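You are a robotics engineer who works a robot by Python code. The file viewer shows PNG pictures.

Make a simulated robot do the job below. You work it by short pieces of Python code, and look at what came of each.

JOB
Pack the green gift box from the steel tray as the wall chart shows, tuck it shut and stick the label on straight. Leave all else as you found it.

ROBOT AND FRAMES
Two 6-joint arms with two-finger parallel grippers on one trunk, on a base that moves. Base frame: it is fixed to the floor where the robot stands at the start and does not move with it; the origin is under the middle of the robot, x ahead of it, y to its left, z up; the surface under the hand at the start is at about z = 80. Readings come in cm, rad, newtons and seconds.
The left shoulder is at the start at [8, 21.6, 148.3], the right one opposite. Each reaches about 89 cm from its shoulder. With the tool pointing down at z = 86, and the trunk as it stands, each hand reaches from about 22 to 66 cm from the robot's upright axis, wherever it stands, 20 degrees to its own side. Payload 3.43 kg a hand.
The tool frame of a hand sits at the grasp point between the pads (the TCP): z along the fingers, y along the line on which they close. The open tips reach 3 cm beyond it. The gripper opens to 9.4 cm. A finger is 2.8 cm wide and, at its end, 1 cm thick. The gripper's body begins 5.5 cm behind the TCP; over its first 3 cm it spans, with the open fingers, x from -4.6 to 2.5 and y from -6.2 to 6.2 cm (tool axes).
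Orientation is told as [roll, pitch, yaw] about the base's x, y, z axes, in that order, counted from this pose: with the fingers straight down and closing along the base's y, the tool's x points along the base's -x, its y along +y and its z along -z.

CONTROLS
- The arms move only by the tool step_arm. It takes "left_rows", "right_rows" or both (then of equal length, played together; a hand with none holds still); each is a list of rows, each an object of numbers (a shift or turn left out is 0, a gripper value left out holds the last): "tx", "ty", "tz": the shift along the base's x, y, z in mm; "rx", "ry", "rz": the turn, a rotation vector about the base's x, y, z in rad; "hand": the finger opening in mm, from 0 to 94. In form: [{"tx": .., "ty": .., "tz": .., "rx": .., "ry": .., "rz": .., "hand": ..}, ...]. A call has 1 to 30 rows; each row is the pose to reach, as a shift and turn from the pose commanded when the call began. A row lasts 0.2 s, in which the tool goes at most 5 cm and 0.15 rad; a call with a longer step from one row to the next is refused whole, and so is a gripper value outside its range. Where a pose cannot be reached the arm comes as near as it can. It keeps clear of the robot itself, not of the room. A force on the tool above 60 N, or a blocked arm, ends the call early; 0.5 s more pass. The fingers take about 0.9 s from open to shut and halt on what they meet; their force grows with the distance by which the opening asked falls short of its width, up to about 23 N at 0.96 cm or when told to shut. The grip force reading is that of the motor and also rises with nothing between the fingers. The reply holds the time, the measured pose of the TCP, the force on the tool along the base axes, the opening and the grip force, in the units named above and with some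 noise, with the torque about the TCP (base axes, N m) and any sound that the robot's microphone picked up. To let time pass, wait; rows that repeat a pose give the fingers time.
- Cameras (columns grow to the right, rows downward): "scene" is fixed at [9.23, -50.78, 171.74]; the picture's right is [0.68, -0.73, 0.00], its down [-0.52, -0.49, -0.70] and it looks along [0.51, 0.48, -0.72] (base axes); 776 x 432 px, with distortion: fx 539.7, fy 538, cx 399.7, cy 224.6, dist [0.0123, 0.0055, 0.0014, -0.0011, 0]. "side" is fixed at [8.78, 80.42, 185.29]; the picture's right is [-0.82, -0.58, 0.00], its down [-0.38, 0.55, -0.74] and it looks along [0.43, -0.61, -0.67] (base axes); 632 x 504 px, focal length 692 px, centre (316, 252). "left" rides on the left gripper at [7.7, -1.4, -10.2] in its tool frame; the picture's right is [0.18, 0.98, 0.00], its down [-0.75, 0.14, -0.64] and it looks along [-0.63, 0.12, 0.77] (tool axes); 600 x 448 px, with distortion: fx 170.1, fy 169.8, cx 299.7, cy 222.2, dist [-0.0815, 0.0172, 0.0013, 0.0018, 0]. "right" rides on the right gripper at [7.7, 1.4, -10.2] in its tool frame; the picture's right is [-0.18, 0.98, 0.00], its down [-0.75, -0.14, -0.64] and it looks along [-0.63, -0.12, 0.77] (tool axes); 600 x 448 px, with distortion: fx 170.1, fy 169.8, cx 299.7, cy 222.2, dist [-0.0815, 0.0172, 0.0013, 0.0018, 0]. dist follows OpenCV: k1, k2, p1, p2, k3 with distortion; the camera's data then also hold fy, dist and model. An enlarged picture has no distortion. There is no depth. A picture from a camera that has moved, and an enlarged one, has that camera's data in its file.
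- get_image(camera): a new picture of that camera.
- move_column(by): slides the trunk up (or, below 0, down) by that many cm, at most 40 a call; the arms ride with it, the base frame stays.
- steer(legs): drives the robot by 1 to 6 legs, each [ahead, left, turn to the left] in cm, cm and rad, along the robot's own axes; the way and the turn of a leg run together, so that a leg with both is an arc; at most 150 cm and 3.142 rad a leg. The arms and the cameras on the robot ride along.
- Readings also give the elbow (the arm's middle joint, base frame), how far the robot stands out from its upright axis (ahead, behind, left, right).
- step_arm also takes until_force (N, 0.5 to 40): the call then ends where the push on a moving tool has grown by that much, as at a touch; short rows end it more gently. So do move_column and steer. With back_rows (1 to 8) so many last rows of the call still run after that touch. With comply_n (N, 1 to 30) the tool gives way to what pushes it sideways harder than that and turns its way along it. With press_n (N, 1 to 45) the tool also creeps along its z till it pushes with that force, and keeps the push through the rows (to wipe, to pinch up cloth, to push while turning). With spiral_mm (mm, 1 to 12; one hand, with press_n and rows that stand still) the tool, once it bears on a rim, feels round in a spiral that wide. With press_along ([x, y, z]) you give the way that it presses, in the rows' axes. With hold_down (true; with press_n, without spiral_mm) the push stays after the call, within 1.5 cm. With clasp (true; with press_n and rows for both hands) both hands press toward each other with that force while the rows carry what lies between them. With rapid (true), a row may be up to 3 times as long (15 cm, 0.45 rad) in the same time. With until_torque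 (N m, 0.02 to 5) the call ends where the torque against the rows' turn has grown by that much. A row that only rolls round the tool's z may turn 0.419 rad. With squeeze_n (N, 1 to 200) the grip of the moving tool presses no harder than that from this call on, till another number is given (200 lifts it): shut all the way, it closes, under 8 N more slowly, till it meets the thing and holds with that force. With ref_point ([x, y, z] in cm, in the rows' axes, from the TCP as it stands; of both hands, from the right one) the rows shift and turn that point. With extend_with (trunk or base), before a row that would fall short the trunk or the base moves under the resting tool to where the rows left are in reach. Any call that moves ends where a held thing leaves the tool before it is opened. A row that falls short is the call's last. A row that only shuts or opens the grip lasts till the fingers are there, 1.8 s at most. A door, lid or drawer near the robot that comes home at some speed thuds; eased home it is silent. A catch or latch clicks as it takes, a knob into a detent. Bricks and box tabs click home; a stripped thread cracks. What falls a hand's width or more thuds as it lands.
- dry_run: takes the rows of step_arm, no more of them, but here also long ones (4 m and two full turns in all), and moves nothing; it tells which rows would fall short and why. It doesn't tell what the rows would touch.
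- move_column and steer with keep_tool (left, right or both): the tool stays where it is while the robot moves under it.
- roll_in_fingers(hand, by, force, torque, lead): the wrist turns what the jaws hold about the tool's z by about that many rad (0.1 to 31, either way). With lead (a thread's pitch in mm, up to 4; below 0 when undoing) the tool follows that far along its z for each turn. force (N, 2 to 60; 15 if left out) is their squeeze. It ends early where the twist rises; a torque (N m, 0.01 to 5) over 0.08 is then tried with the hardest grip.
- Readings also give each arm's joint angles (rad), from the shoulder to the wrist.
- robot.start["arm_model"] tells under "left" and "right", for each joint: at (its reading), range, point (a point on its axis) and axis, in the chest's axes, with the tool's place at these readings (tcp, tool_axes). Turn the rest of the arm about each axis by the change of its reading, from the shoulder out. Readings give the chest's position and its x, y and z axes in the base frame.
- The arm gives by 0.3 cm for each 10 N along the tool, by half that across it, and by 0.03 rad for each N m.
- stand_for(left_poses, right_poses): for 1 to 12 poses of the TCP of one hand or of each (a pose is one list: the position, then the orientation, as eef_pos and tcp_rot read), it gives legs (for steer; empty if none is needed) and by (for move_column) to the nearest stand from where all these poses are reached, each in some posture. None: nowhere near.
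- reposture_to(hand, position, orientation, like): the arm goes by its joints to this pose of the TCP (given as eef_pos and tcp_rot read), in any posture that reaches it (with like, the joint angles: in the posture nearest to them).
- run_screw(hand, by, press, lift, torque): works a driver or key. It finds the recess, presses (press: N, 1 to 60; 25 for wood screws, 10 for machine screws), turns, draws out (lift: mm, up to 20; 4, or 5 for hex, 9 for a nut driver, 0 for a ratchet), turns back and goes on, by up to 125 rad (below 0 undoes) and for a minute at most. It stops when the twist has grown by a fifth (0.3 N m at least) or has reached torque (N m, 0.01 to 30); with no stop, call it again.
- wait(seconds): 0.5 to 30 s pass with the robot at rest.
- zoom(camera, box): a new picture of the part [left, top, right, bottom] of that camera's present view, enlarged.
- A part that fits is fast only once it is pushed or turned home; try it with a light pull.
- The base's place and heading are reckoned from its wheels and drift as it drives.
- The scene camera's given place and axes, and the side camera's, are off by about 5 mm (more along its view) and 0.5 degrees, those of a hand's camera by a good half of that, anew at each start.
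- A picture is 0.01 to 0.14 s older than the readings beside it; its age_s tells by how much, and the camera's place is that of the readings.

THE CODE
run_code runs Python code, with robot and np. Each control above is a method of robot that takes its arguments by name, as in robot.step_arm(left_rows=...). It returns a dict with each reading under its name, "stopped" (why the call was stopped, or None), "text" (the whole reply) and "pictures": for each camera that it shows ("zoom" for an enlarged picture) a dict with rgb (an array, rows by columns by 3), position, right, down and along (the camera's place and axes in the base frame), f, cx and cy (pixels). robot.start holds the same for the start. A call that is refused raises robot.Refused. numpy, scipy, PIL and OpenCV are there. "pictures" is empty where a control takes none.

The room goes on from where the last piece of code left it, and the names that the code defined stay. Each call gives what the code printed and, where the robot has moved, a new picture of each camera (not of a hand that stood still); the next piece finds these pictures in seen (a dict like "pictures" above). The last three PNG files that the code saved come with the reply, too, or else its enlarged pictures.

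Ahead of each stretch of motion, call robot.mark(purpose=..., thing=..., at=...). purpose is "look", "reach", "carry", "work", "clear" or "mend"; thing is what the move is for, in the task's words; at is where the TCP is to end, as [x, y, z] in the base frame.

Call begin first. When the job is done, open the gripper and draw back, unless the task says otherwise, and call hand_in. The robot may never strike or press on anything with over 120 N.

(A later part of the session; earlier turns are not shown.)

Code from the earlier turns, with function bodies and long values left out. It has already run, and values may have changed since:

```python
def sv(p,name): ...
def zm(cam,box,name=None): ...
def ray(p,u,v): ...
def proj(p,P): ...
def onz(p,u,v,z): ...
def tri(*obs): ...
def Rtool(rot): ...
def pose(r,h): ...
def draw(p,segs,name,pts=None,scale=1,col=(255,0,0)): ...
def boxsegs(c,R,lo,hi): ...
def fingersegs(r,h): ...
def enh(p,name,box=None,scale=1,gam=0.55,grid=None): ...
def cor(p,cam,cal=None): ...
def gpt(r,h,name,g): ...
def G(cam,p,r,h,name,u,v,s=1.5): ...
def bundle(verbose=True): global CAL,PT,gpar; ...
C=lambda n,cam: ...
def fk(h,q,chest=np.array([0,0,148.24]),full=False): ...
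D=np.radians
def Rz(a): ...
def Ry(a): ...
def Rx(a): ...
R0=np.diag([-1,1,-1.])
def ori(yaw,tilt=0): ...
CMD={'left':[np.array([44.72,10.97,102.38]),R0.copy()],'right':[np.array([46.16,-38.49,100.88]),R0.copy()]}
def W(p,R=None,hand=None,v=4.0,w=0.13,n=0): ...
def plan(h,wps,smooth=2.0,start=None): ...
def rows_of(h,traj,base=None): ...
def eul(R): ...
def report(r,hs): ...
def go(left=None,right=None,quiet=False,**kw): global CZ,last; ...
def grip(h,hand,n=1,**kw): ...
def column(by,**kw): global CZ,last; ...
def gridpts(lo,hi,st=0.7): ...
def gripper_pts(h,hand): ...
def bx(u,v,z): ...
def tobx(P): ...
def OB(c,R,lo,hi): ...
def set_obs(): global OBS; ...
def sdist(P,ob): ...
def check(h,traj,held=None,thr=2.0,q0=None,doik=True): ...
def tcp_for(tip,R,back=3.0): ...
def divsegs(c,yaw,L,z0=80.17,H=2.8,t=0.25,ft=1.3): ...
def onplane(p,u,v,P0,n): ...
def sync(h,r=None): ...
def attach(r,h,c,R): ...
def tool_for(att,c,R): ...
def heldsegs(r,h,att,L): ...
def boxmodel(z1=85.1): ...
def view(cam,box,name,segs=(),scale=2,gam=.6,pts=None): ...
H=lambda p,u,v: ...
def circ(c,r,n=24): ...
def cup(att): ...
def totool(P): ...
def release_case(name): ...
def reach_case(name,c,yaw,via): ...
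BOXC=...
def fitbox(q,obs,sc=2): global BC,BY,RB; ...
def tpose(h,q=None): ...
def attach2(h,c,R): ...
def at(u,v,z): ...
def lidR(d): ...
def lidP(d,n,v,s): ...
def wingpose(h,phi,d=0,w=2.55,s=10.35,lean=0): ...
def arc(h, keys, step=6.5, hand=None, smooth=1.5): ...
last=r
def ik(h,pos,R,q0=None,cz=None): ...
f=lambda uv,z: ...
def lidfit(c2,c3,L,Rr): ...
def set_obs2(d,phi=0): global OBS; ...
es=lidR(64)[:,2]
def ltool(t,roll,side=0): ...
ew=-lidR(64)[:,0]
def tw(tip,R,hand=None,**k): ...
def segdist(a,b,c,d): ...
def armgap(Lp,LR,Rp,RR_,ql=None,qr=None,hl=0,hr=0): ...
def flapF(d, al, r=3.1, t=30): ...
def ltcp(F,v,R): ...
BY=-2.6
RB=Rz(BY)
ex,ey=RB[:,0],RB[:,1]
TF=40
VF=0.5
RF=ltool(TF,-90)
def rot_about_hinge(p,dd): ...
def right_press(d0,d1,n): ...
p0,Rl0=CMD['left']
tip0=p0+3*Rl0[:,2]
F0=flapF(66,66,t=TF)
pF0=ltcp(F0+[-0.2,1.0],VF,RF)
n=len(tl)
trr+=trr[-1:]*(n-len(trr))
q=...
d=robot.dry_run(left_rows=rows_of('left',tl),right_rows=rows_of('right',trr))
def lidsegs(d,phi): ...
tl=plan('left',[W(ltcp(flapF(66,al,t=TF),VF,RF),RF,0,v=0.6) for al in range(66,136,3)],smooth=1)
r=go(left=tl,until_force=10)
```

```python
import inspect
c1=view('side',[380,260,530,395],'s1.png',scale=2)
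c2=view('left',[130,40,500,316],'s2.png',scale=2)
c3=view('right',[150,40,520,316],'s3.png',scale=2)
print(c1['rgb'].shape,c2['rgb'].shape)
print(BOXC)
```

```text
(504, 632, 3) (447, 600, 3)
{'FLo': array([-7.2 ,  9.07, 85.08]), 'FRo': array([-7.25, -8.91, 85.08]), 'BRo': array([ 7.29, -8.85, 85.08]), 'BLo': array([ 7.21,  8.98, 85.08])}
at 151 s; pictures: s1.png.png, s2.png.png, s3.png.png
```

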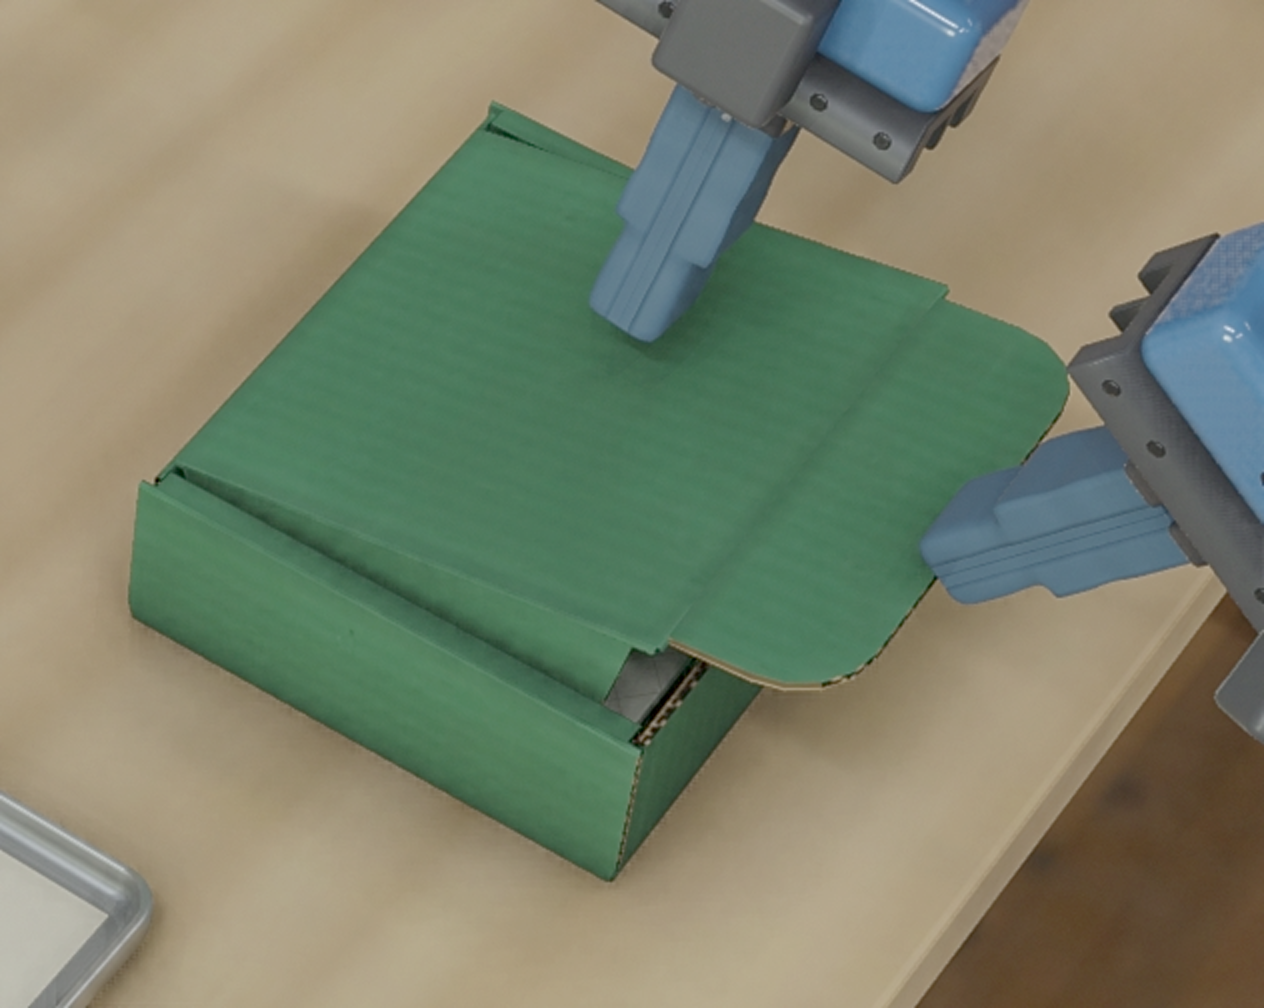

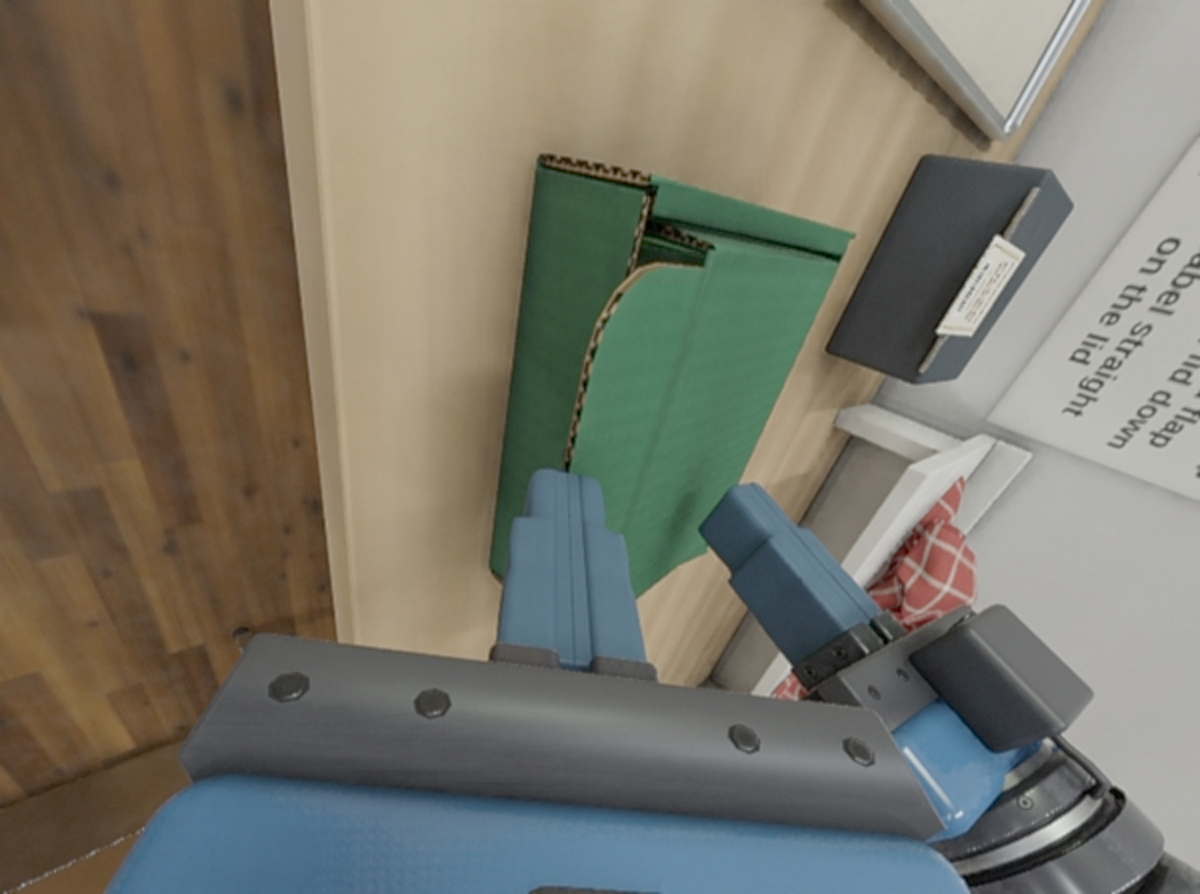

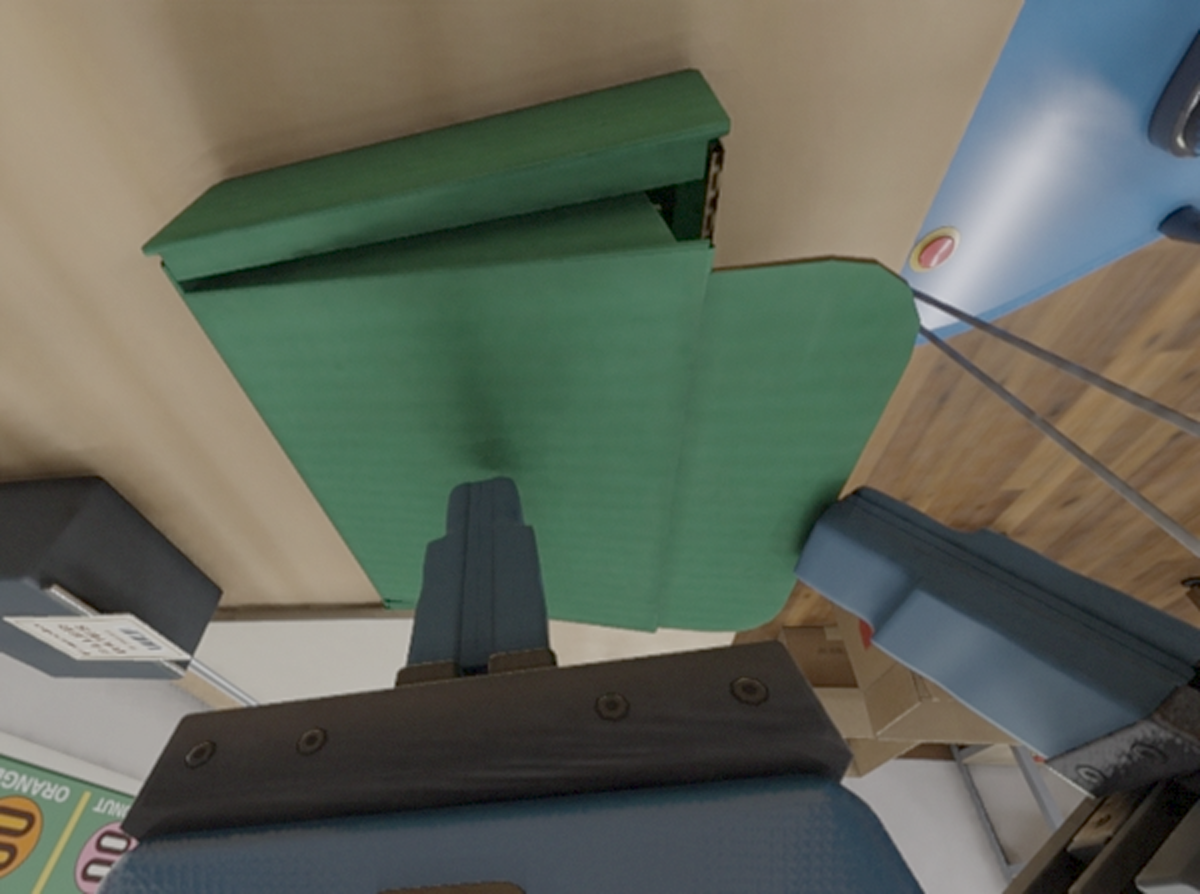

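```python
fitbox(c1,dict(BLo=(139,481),BRo=(493,102),FLo=(640,748)))
def T2(a,b): 
    P=tri([a,b]); return P
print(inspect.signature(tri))
for name,obs in dict(lidR=[H(c1,947,287),H(c3,712,247)],lidL=[H(c1,655,652),H(c3,657,630),H(c2,712,246)],BR=[H(c1,493,102),H(c3,143,249)],FL=[H(c1,640,748),H(c2,651,178)],BL=[H(c1,139,481),H(c2,853,235)]).items():
    try:
        P=tri(obs)
    except Exception as e:
        P=tri(*obs)
    print(name,P, tobx(P[0] if isinstance(P,tuple) else P))
print(tobx(onz(*H(c3,729,130),85.08)))
```

```text
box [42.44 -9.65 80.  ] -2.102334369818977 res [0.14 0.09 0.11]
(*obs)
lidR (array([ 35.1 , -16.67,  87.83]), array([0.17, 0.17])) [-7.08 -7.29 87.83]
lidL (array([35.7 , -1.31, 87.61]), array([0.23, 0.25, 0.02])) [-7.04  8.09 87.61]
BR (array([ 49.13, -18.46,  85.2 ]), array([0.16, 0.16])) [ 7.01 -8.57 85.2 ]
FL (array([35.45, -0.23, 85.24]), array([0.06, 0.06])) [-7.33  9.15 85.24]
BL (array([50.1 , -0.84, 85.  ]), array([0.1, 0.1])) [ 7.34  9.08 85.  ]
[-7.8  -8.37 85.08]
at 151 s; pictures: none, as the robot has not moved
```

```python
HU,HZ,LL=7.1,85.05,13.95
def crease(d): return np.array([HU-LL*np.sin(D(d)),HZ+LL*np.cos(D(d))])
def fdir(al): return np.array([-np.sin(D(al)),np.cos(D(al))]),np.array([np.cos(D(al)),np.sin(D(al))])
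def segs2(d,al):
    C=crease(d); e,n=fdir(al); _,nl=fdir(d); S=[]
    def P(x,v): return bx(x[0],v,x[1])
    h=np.array([HU,HZ])+.15*nl; c=C+.15*nl
    S+=[(P(h,7.7),P(c,7.7)),(P(h,-7.7),P(c,-7.7)),(P(c,7.7),P(c,-7.7))]
    c=C+.15*n; t=c+4.3*e
    S+=[(P(c,7.35),P(t,7.35)),(P(c,-7.35),P(t,-7.35)),(P(t,7.35),P(t,-7.35))]
    for a,b in(('FLo','FRo'),('FRo','BRo'),('BRo','BLo'),('BLo','FLo')): S.append((bx(*BOXC[a]),bx(*BOXC[b])))
    return S
print(lidsegs(60,0)[0])
# flap free edge: rays from side and left cameras cut with planes v=const
def edgepts(q,pix):
    return [ray(*H(q,u,v)) for u,v in pix]
from scipy.optimize import least_squares
def raydist_line(q,u,v,X):  # distance of ray to the line (u,z)=X along box v
    qq,uu,vv=H(q,u,v); r=ray(qq,uu,vv); 
    o,dv=(r if isinstance(r,tuple) else (np.array(qq['position']),r))
    o=tobx(o); dv=RB.T@dv; a=np.array([o[0],o[2]]); b=np.array([dv[0],dv[2]]); b/=np.linalg.norm(b)
    return np.cross(b,X-a)
obs=[(c1,900,626),(c1,1050,428),(c2,572,440),(c2,584,380),(c3,880,420),(c3,850,482)]
s=least_squares(lambda X:[raydist_line(q,u,v,X) for q,u,v in obs],[-11,88]); print('flap edge',s.x,s.fun)
obs=[(c1,668,637),(c1,943,299),(c2,705,265),(c3,709,269),(c3,657,626)]
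s=least_squares(lambda X:[raydist_line(q,u,v,X) for q,u,v in obs],[-7,88]); print('crease',s.x,s.fun)
```

```text
(array([ 49.32, -17.65,  85.47]), array([ 37.29, -17.21,  92.42]))
(p, u, v)
flap edge [-11.51  88.36] [-0.13 -0.11  0.08  0.1   0.05  0.08]
crease [-7.12 87.84] [-0.21 -0.08  0.15  0.11  0.08]
at 151 s; pictures: none, as the robot has not moved
```

```python
S=segs2(78.8,83)
d1=view('side',[440,320,515,385],'t1',S,scale=2)
d2=view('left',[255,80,390,200],'t2',S,scale=2)
d3=view('right',[330,50,450,170],'t3',S,scale=2)
print(tpose('left'),tpose('right'))
```

```text
(array([29.19, -8.13, 90.47]), array([[ 0.04,  0.76,  0.65],
       [ 1.  , -0.04, -0.02],
       [ 0.  ,  0.65, -0.76]])) (array([ 40.54, -11.51,  91.47]), array([[-0.01, -0.99,  0.15],
       [-0.97,  0.05,  0.25],
       [-0.25, -0.14, -0.96]]))
at 151 s; pictures: t1.png, t2.png, t3.png
```

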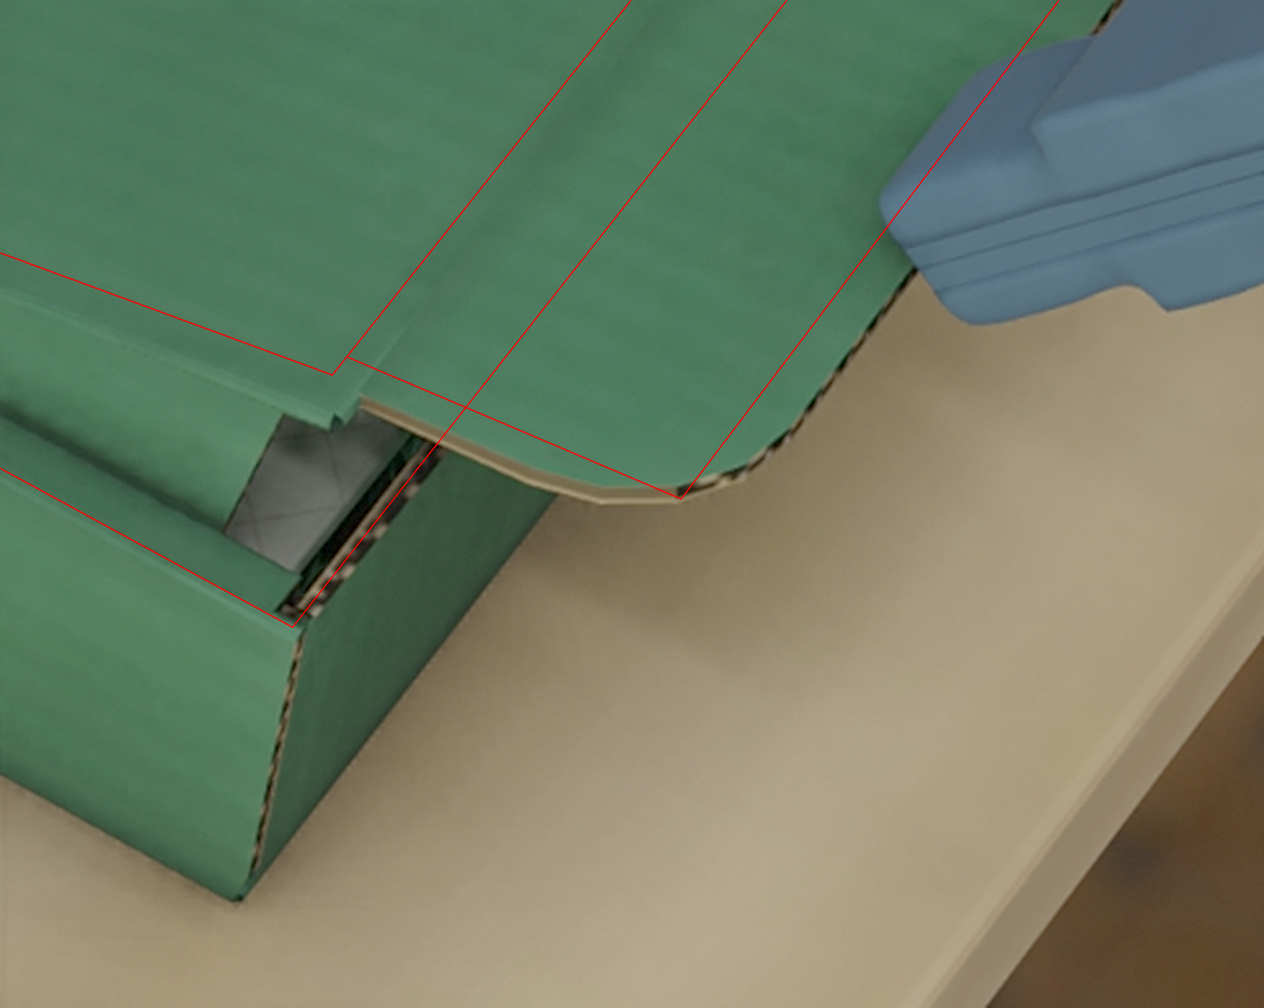

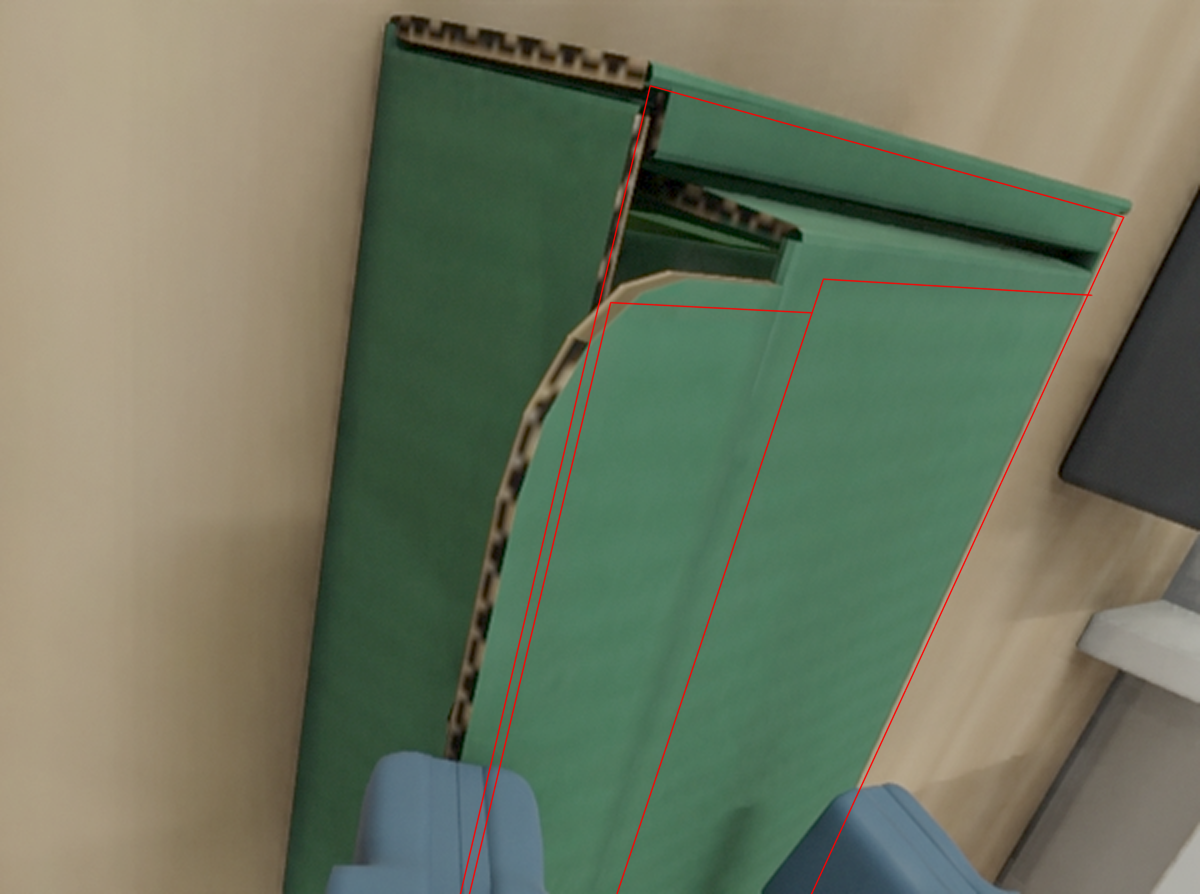

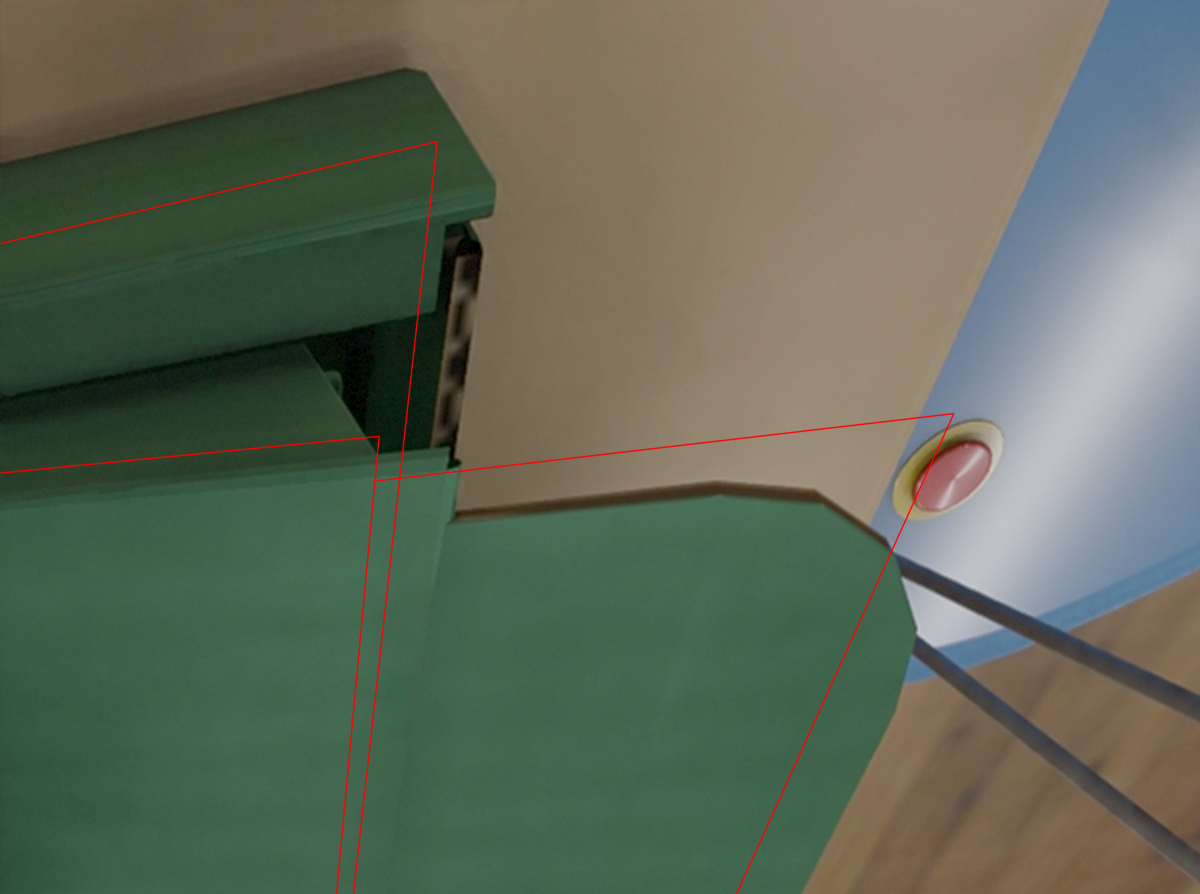

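```python
d4=view('scene',[265,290,435,432],'t1',S,scale=2)
d5=view('side',[425,265,505,330],'t2',S,scale=2)
d6=view('right',[170,80,330,260],'t3',S,scale=2)
r=robot.wait(seconds=0.5); print(r['text'])
```

```text
time_s: 151.9
left_eef_pos: [29.2, -8.22, 90.52]
left_tcp_rot: [0.707, 0.004, -1.615]
left_contact_force: [-0.8, -0.2, 0.9]
left_mean force: [-0.57, -0.32, 0.66]
left_torque: [-0.08, -0.02, 0.0]
left_opening: 0.0
left_grasp_force: 0.1
left_joint angles: [-1.014, -0.005, 0.0, 1.442, -0.648, -1.091, -0.398]
left_elbow: [-0.44, 18.36, 114.12]
right_eef_pos: [40.82, -11.43, 91.54]
right_tcp_rot: [-0.149, -0.256, 1.557]
right_contact_force: [0.1, 0.3, 0.6]
right_mean force: [0.13, 0.3, 0.12]
right_torque: [0.0, 0.02, 0.01]
right_opening: 0.0
right_grasp_force: 4.4
right_joint angles: [-0.126, 0.136, 0.0, 1.435, 0.234, -1.388, -1.433]
right_elbow: [6.29, -20.56, 114.78]
trunk travel left (down, up): [-83.5, 0.5]
robot x, y, heading: [-10.43, 0.31, -0.0]
stands out: [55.1, 37.6, 31.2, 30.5]
chest position: [-10.37, 0.16, 150.24]
chest axes: [[1.0, 0.0004, 0.0], [-0.0004, 1.0, 0.0001], [0.0, -0.0001, 1.0]]
at 152 s; pictures: scene, side, t1.png, t2.png, t3.png
```

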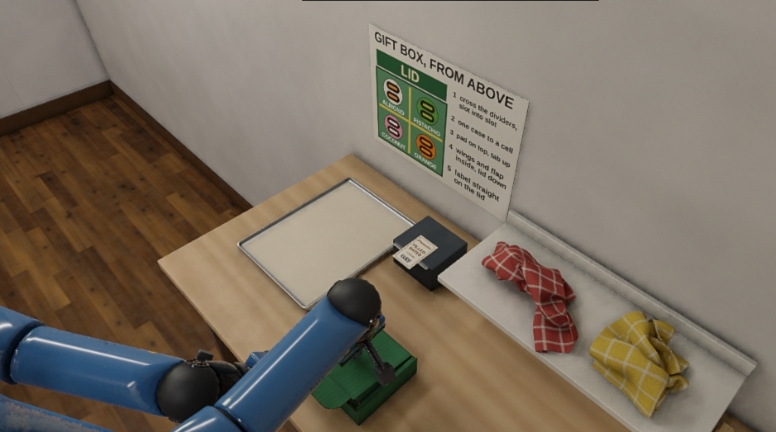

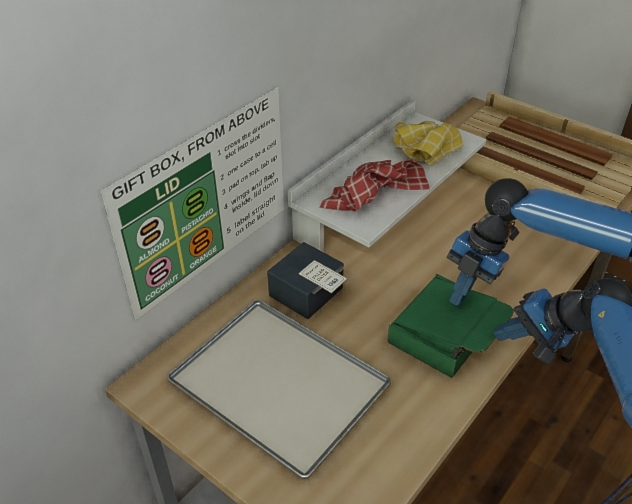

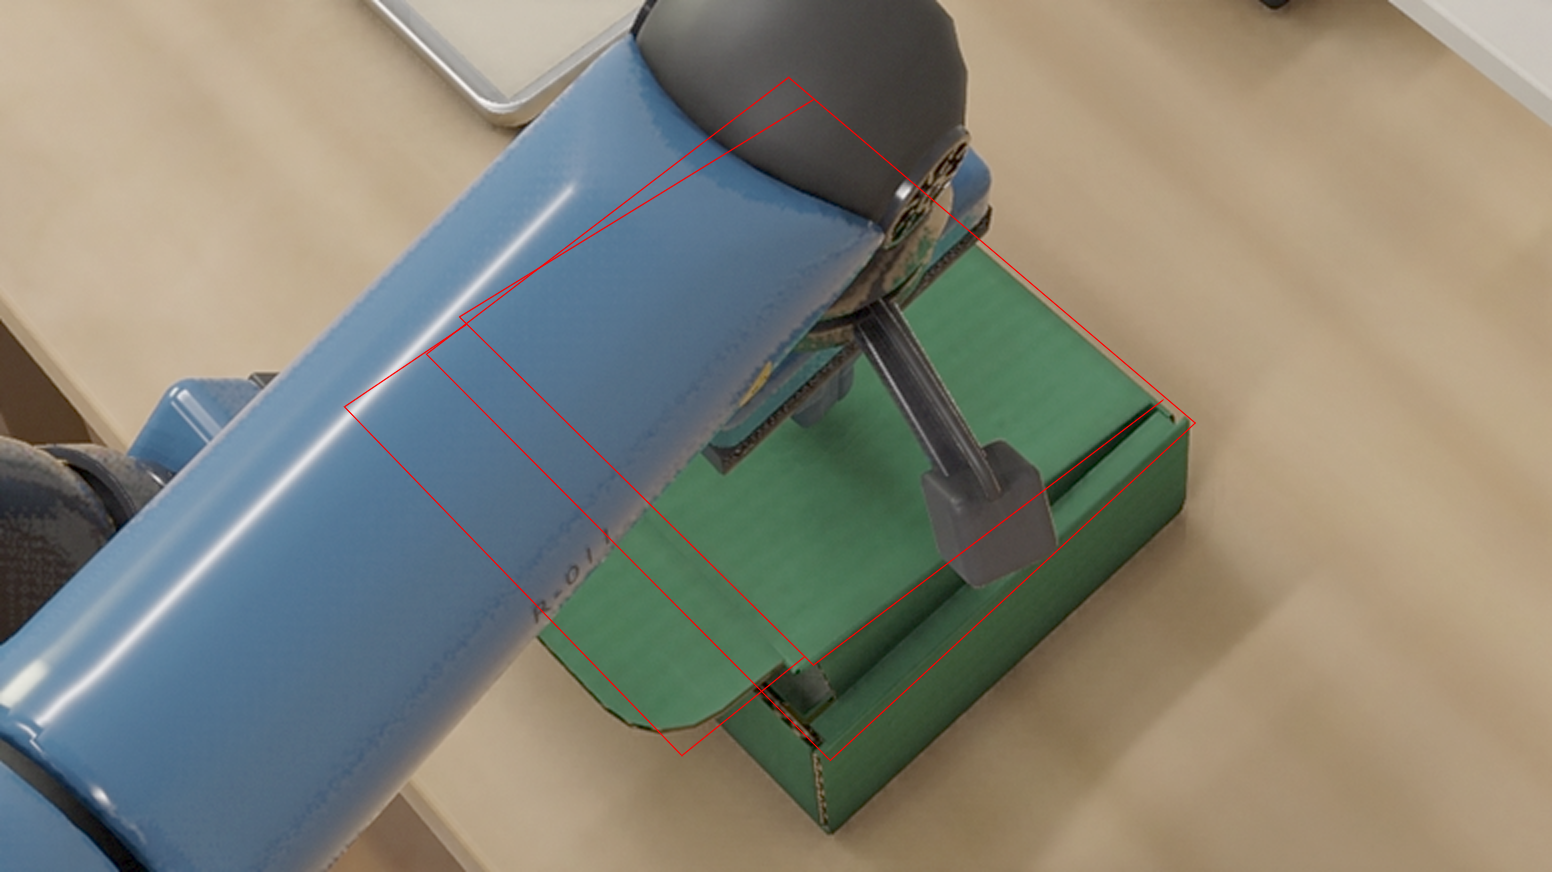

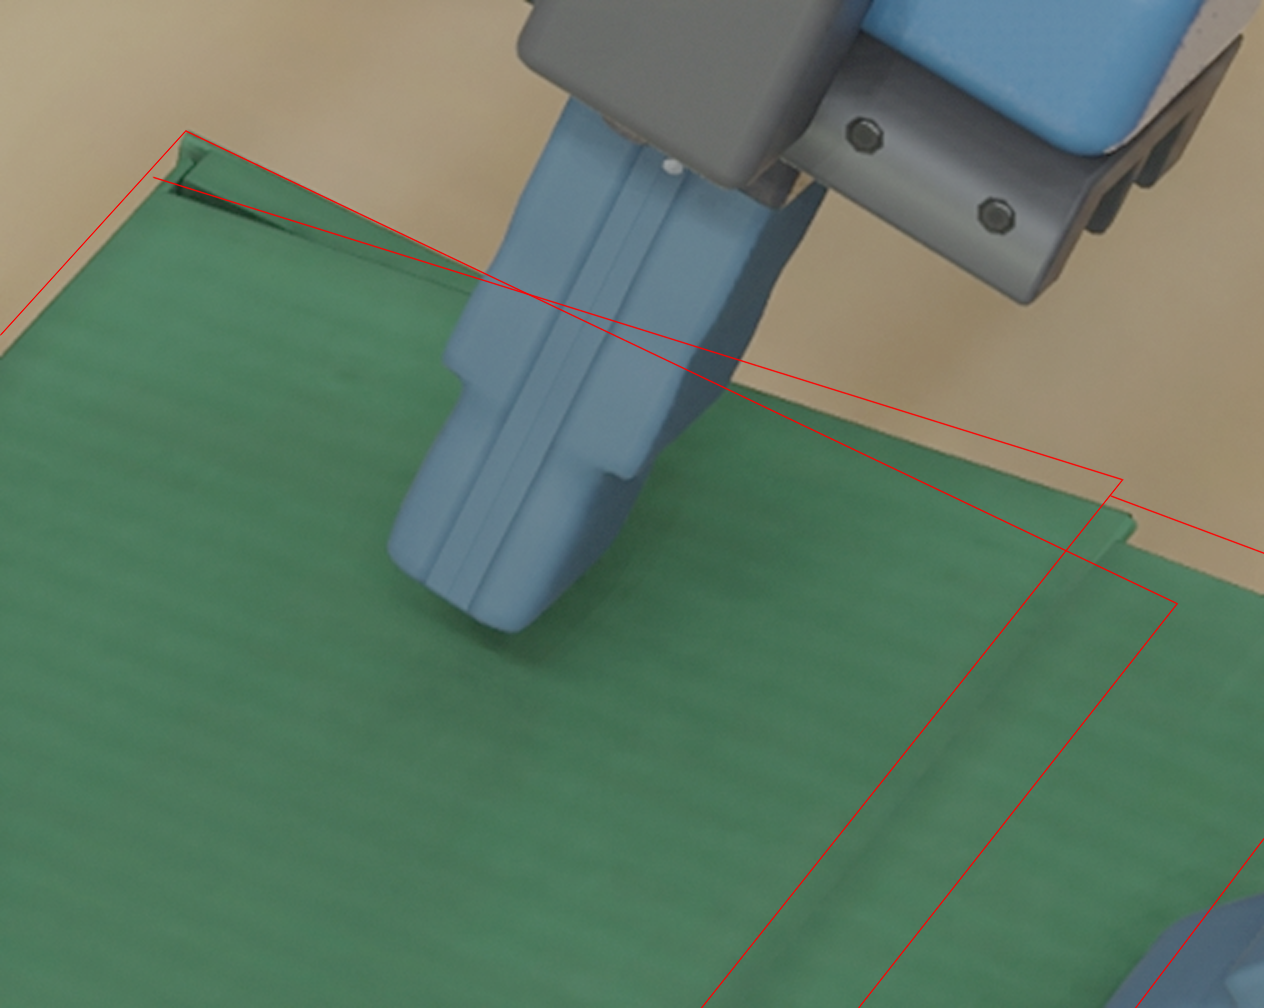

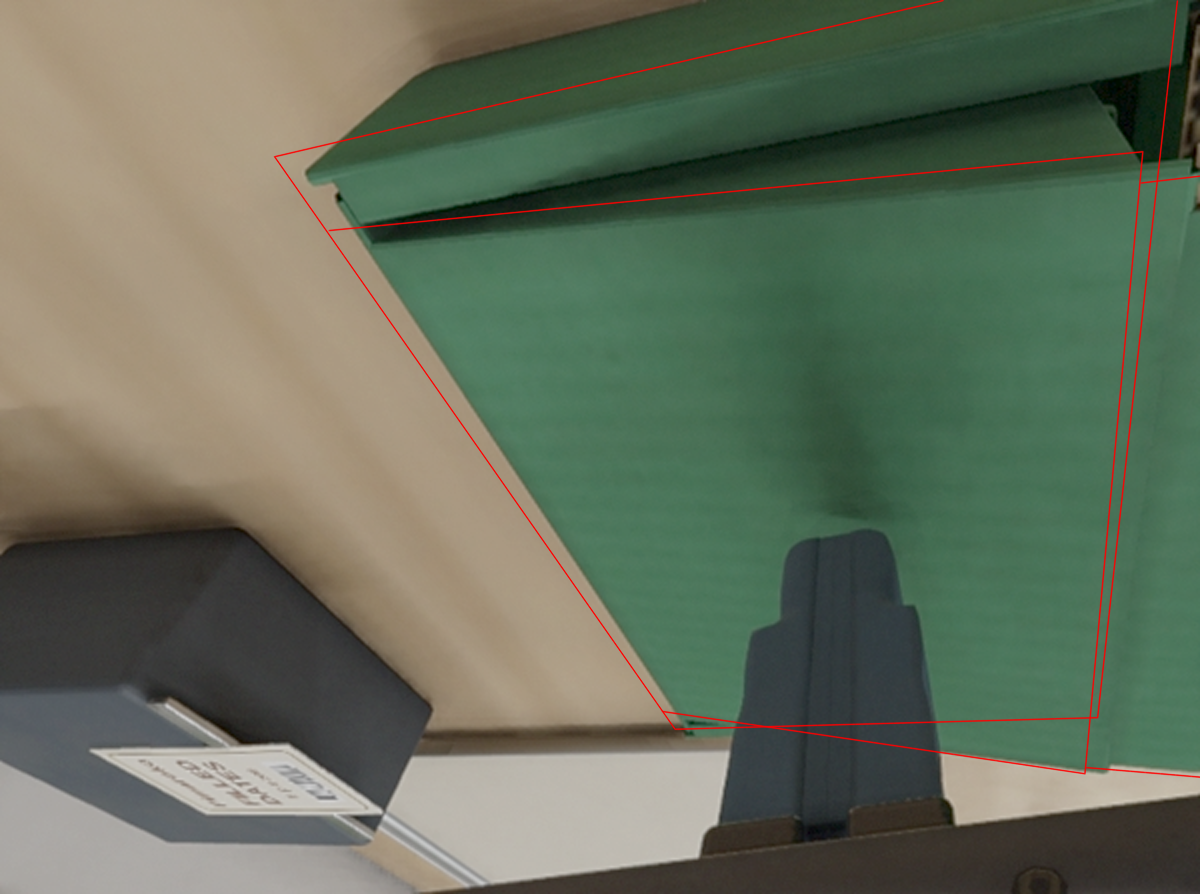

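```python
OB_=[(d4,820,746,(-1,-1,1)),(d4,1187,420,(1,-1,1)),(d4,830,833,(-1,-1,0)),(d4,1186,510,(1,-1,0)),
(d1,238,902,(-1,1,0)),(d1,303,630,(-1,1,1)),(c1,130,608,(1,1,0)),(c1,139,481,(1,1,1)),(d5,182,134,(1,-1,1)),
(d2,390,20,(-1,1,0)),(d2,650,63,(-1,1,1)),(d2,1131,203,(1,1,1)),
(d3,495,190,(-1,-1,1)),(d3,412,68,(-1,-1,0)),(d6,308,176,(1,-1,1)),(d6,425,72,(1,-1,0))]
def rdist(q,u,v,P,dp=0):
    qq,uu,vv=H(q,u,v); r=ray(qq,uu,vv); o,dv=(r if isinstance(r,tuple) else (np.array(qq['position']),r)); dv=dv/np.linalg.norm(dv)
    w=P-o-dp; return w-(w@dv)*dv
def res(x):
    R=Rz(x[2]); out=[]
    for q,u,v,(a,b,c) in OB_:
        P=np.array([x[0],x[1],80+c*x[5]])+R@[a*x[3],b*x[4],0]
        dp=x[6:9] if (q is d3 or q is d6) else (x[9:12] if q is d2 else 0)
        out+=list(rdist(q,u,v,P,dp))
    return out+list(x[6:12]*0.3)
s=least_squares(res,[42.3,-9.5,-2.5,7.25,8.9,5.1,0,0,0,0,0,0]); print(s.x); print(np.linalg.norm(np.reshape(s.fun[:-6],(-1,3)),axis=1))
x=s.x; BC=np.array([x[0],x[1],80.]); BY=x[2]; RB=Rz(BY); set_obs()
def fix(q,dp): q=dict(q); q['position']=q['position']+dp; return q
d2f,c2f=fix(d2,x[9:12]),fix(c2,x[9:12]); d3f,d6f,c3f=[fix(q,x[6:9]) for q in(d3,d6,c3)]
def fitline(obs,X0):
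    s=least_squares(lambda X:[raydist_line(q,u,v,X) for q,u,v in obs],X0); return s.x,s.fun
print('flap top edge',fitline([(d1,900,282),(d1,800,415),(d2f,478,700),(d2f,505,520),(c3f,880,420),(c3f,850,482),(d4,560,657)],[-11,88]))
print('crease',fitline([(d1,360,398),(d5,1125,545),(d2f,776,283),(d3f,450,518),(d4,784,660)],[-7,88]))
print('hinge',fitline([(d5,50,298),(d2f,1060,335),(d6f,500,435),(d4,1100,357)],[7,85]))
```

```text
[42.44 -9.42 -2.34  7.27  8.84  5.15  0.4  -0.12 -0.11 -0.04 -0.13  0.09]
[0.17 0.06 0.06 0.11 0.07 0.1  0.1  0.05 0.05 0.08 0.05 0.04 0.07 0.02 0.04 0.07]
flap top edge (array([-11.25,  88.15]), array([ 0.03,  0.04, -0.09,  0.04, -0.04,  0.  , -0.01]))
crease (array([-6.89, 87.54]), array([ 0.01,  0.06, -0.02, -0.03, -0.03]))
hinge (array([ 7.02, 85.03]), array([-0.12, -0.03,  0.09,  0.06]))
at 152 s; pictures: none, as the robot has not moved
```

```python
HU,HZ,LL,FL=7.05,84.95,13.9,4.55
RF=ltool(40,-90); TF=40
def fulcrum_d(th):
    from scipy.optimize import brentq
    return brentq(lambda d:(crease(d)[1]-85.15)*np.cos(D(th))-(crease(d)[0]+7.27)*np.sin(D(th))-0.15,76,92)
def nearF(d,al,rG=3.9,t=40):
    C=crease(d); e,n=fdir(al); f=np.array([np.cos(D(t)),np.sin(D(t))])
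    return C+rG*e+.15*n+0.9*f if al<90+t else C+(rG-0.9)*e+.15*n
def ltcpF(F,w,t=40,v=0):
    f=np.array([np.cos(D(t)),np.sin(D(t))]); z=np.array([np.sin(D(t)),-np.cos(D(t))]); X=F+w/2*f-3*z
    return bx(X[0],v,X[1])
for th in(0,10,20,30,40,45,50,55,60,65): print(th,round(fulcrum_d(th),1),nearF(fulcrum_d(th),90+th))
RS=RB@Ry(-10)@Rx(12)@Rz(90)@R0
pS=tcp_for(bx(8.65,0.35,83.3),RS)
print('right now tips',tobx(np.array(last['right_eef_pos'])+3*CMD['right'][1][:,2]),'left tips',tobx(np.array(last['left_eef_pos'])+3*RF[:,2]))
last=r
print(ik('right',pS,RS,np.array(last['right_joint angles'])))
WO=3.4
for d,al in((86.5,86.5),(88,100),(85,135),(80,152),(68,160),(68,175),(75,179)):
    p=ltcpF(nearF(d,al),WO); print(d,al,p,armgap(p,RF,pS,RS,np.array(last['left_joint angles']),np.array(last['right_joint angles']),34,0))
p=ltcpF(nearF(86.5,86.5),WO); print(armgap(p,RF,CMD['right'][0]-[0,0,2.7],CMD['right'][1],np.array(last['left_joint angles']),np.array(last['right_joint angles']),34,0))
```

```text
0 88.6 [-10.06  86.03]
10 88.2 [-10.02  85.43]
20 87.9 [-9.87 84.85]
30 87.4 [-9.6  84.33]
40 86.8 [-9.22 83.9 ]
45 86.5 [-9.05 83.79]
50 86.0 [-8.86 83.72]
55 85.4 [-8.65 83.71]
60 84.5 [-8.42 83.77]
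65 83.1 [-8.15 83.97]
right now tips [-1.12 -1.3  88.67] left tips [-11.35   0.65  88.23]
(array([-0.15,  0.53,  0.  ,  0.67,  0.21, -1.  , -1.5 ]), np.float64(3.0988955508214363e-12))
86.5 86.5 [31.8  -8.98 90.16] {'hands': np.float64(8.7), 'Lhand_Rfore': np.float64(6.2), 'Rhand_Lfore': np.float64(19.2), 'fore': np.float64(6.1), 'e': np.float64(0.0), 'ql': array([-0.96,  0.06,  0.  ,  1.36, -0.63, -1.05, -0.43])}
88 100 [31.8  -8.98 88.87] {'hands': np.float64(8.9), 'Lhand_Rfore': np.float64(7.2), 'Rhand_Lfore': np.float64(19.3), 'fore': np.float64(7.0), 'e': np.float64(0.0), 'ql': array([-0.96,  0.07,  0.  ,  1.3 , -0.65, -1.01, -0.4 ])}
85 135 [32.79 -9.02 87.54] {'hands': np.float64(8.5), 'Lhand_Rfore': np.float64(7.7), 'Rhand_Lfore': np.float64(18.6), 'fore': np.float64(7.5), 'e': np.float64(0.0), 'ql': array([-0.94,  0.11,  0.  ,  1.22, -0.66, -0.96, -0.38])}
80 152 [33.64 -9.06 88.18] {'hands': np.float64(7.4), 'Lhand_Rfore': np.float64(6.8), 'Rhand_Lfore': np.float64(17.7), 'fore': np.float64(6.6), 'e': np.float64(0.0), 'ql': array([-0.92,  0.11,  0.  ,  1.23, -0.65, -0.96, -0.41])}
68 160 [34.81 -9.1  90.78] {'hands': np.float64(5.6), 'Lhand_Rfore': np.float64(4.3), 'Rhand_Lfore': np.float64(16.2), 'fore': np.float64(4.2), 'e': np.float64(0.0), 'ql': array([-0.9 ,  0.11,  0.  ,  1.32, -0.61, -1.02, -0.49])}
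68 175 [35.57 -9.13 90.57] {'hands': np.float64(4.9), 'Lhand_Rfore': np.float64(4.1), 'Rhand_Lfore': np.float64(15.5), 'fore': np.float64(4.0), 'e': np.float64(0.0), 'ql': array([-0.89,  0.13,  0.  ,  1.29, -0.61, -1.  , -0.5 ])}
75 179 [35.24 -9.12 88.94] {'hands': np.float64(5.7), 'Lhand_Rfore': np.float64(5.5), 'Rhand_Lfore': np.float64(16.0), 'fore': np.float64(5.3), 'e': np.float64(0.0), 'ql': array([-0.89,  0.14,  0.  ,  1.22, -0.63, -0.96, -0.46])}
{'hands': np.float64(1.8), 'Lhand_Rfore': np.float64(2.2), 'Rhand_Lfore': np.float64(11.1), 'fore': np.float64(2.0), 'e': np.float64(0.0), 'ql': array([-0.96,  0.06,  0.  ,  1.36, -0.63, -1.05, -0.43])}
at 152 s; pictures: none, as the robot has not moved
```

```python
RG0=CMD['right'][1]
# lowest corner of right tips
cn=np.array([[a,b,3.0] for a in(-1.4,1.4) for b in(-1,1)])@RG0.T; low=cn[cn[:,2].argmin()]; print('low corner',tobx(CMD['right'][0]+low))
c0=tobx(CMD['right'][0]+low)
pP=bx(-0.6,c0[1],85.65)-low
TR=plan('right',[W(pP+[0,0,0.9],RG0,0,v=0.8),W(pP,RG0,0,v=0.45),W(pP,RG0,0,n=7.5),tw(bx(3.0,-0.8,87.5),RG0,0,v=1.3),tw(bx(9.1,0.3,86.9),RS,0,v=2.2),tw(bx(8.9,0.35,83.6),RS,0,v=1.2),W(pS,RS,0,v=0.3)],smooth=2)
p0=CMD['left'][0]
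TL=plan('left',[W(p0,RF,0,n=4.5),W(ltcpF(nearF(85,85)+[-.1,0.6],WO),RF,WO*10,v=0.8,n=4),W(ltcpF(nearF(88.4,94),WO),RF,WO*10,v=0.55)],smooth=2)
set_obs2(88,2)
check('right',TR); check('left',TL)
n=max(len(TR),len(TL)); TL+= [TL[-1]]*(n-len(TL))
for i in range(0,n):
    l,rr=TL[i],TR[i]; f=l[0]+3*l[1][:,2]; 
    Fn=tobx(f)[[0,2]]-l[2]/20*np.array([np.cos(D(40)),np.sin(D(40))])
    print(i,Fn,round(l[2]),tobx(rr[0]+3*rr[1][:,2]),armgap(l[0],l[1],rr[0],rr[1],np.array(last['left_joint angles']),np.array(last['right_joint angles']),l[2],0)['hands'] if i%3==0 else '')
```

```text
low corner [-2.23 -2.62 88.12]
24 rows; close: {('fing', 'lid'): (np.float64(-0.14), 6), ('fing', 'wallB'): (np.float64(-0.06), 23)} ik 0.0 maxdq 0.12 [-0.15  0.53  0.    0.67  0.21 -1.   -1.5 ]
15 rows; close: {('fing', 'flap'): (np.float64(-0.13), 12)} ik 0.0 maxdq 0.02 [-0.96  0.07  0.    1.32 -0.64 -1.02 -0.41]
0 [-11.44  88.27] 0 [-1.13 -1.28 88.47] 5.0
1 [-11.44  88.27] 0 [-0.72 -1.28 88.08] 
2 [-11.44  88.27] 0 [-0.16 -1.28 87.54] 
3 [-11.44  88.27] 0 [ 0.23 -1.28 87.03] 6.1
4 [-11.43  88.27] 0 [ 0.36 -1.28 86.57] 
5 [-11.32  88.23] 3 [ 0.36 -1.28 86.26] 
6 [-11.06  88.15] 10 [ 0.36 -1.28 86.15] 5.4
7 [-10.73  88.04] 18 [ 0.36 -1.28 86.15] 
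8 [-10.41  87.94] 26 [ 0.36 -1.28 86.15] 
9 [-10.17  87.73] 32 [ 0.36 -1.28 86.15] 2.7
10 [-10.08  87.33] 34 [ 0.36 -1.28 86.15] 
11 [-10.07  86.81] 34 [ 0.36 -1.28 86.15] 
12 [-10.06  86.29] 34 [ 0.41 -1.27 86.18] 3.3
13 [-10.06  85.92] 34 [ 0.91 -1.18 86.43] 
14 [-10.06  85.79] 34 [ 1.91 -1.   86.94] 
15 [-10.06  85.79] 34 [ 3.31 -0.74 87.29] 6.3
16 [-10.06  85.79] 34 [ 5.19 -0.41 87.28] 
17 [-10.06  85.79] 34 [ 7.29 -0.03 87.06] 
18 [-10.06  85.79] 34 [ 8.67  0.23 86.52] 10.2
19 [-10.06  85.79] 34 [ 9.02  0.32 85.53] 
20 [-10.06  85.79] 34 [ 8.94  0.34 84.4 ] 
21 [-10.06  85.79] 34 [ 8.82  0.35 83.64] 9.1
22 [-10.06  85.79] 34 [ 8.7   0.35 83.36] 
23 [-10.06  85.79] 34 [ 8.65  0.35 83.3 ]
at 152 s; pictures: none, as the robot has not moved
```

```python
pS=tcp_for(bx(8.75,0.35,83.3),RS)
TR=plan('right',[W(pP+[0,0,0.9],RG0,0,v=0.8),W(pP,RG0,0,v=0.45),W(pP,RG0,0,n=7.5),tw(bx(3.0,-0.8,87.5),RG0,0,v=1.3),tw(bx(9.2,0.3,86.9),RS,0,v=2.2),tw(bx(9.0,0.35,83.6),RS,0,v=1.2),W(pS,RS,0,v=0.3)],smooth=2)
robot.mark(purpose='mend',thing='lid flap of the gift box, box backed by the right finger',at=list(map(float,TL[-1][0])))
r=go(left=TL,right=TR)
S=segs2(88.4,94)
e1=view('side',[380,260,530,395],'t1',S,scale=2)
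e2=view('left',[200,60,440,270],'t2',S,scale=2)
e3=view('right',[180,60,480,300],'t3',S,scale=2)
```

```text
left pos [31.89 -8.92 89.15] rpy [ 40.51   0.23 -92.53] err [ 0.13  0.06 -0.04] [ 0.21 -0.52 -0.19] open 3.34 grip 0.1 F [-0.1, 0.8, 2.3] q [-0.96  0.07  0.    1.32 -0.65 -1.02 -0.41]
right pos [50.8  -9.93 86.18] rpy [-10.2  -11.57  89.67] err [ 0.14  0.1  -0.01] [-0.24  0.02 -0.1 ] open 0.0 grip 4.0 F [-0.3, -0.6, 0.0] q [-0.15  0.55  0.    0.63  0.2  -0.98 -1.49]
t 157.1 chest [-10.37, 0.17, 150.24] stopped None []
at 157 s; pictures: scene, right, left, side, t1.png, t2.png, t3.png
```

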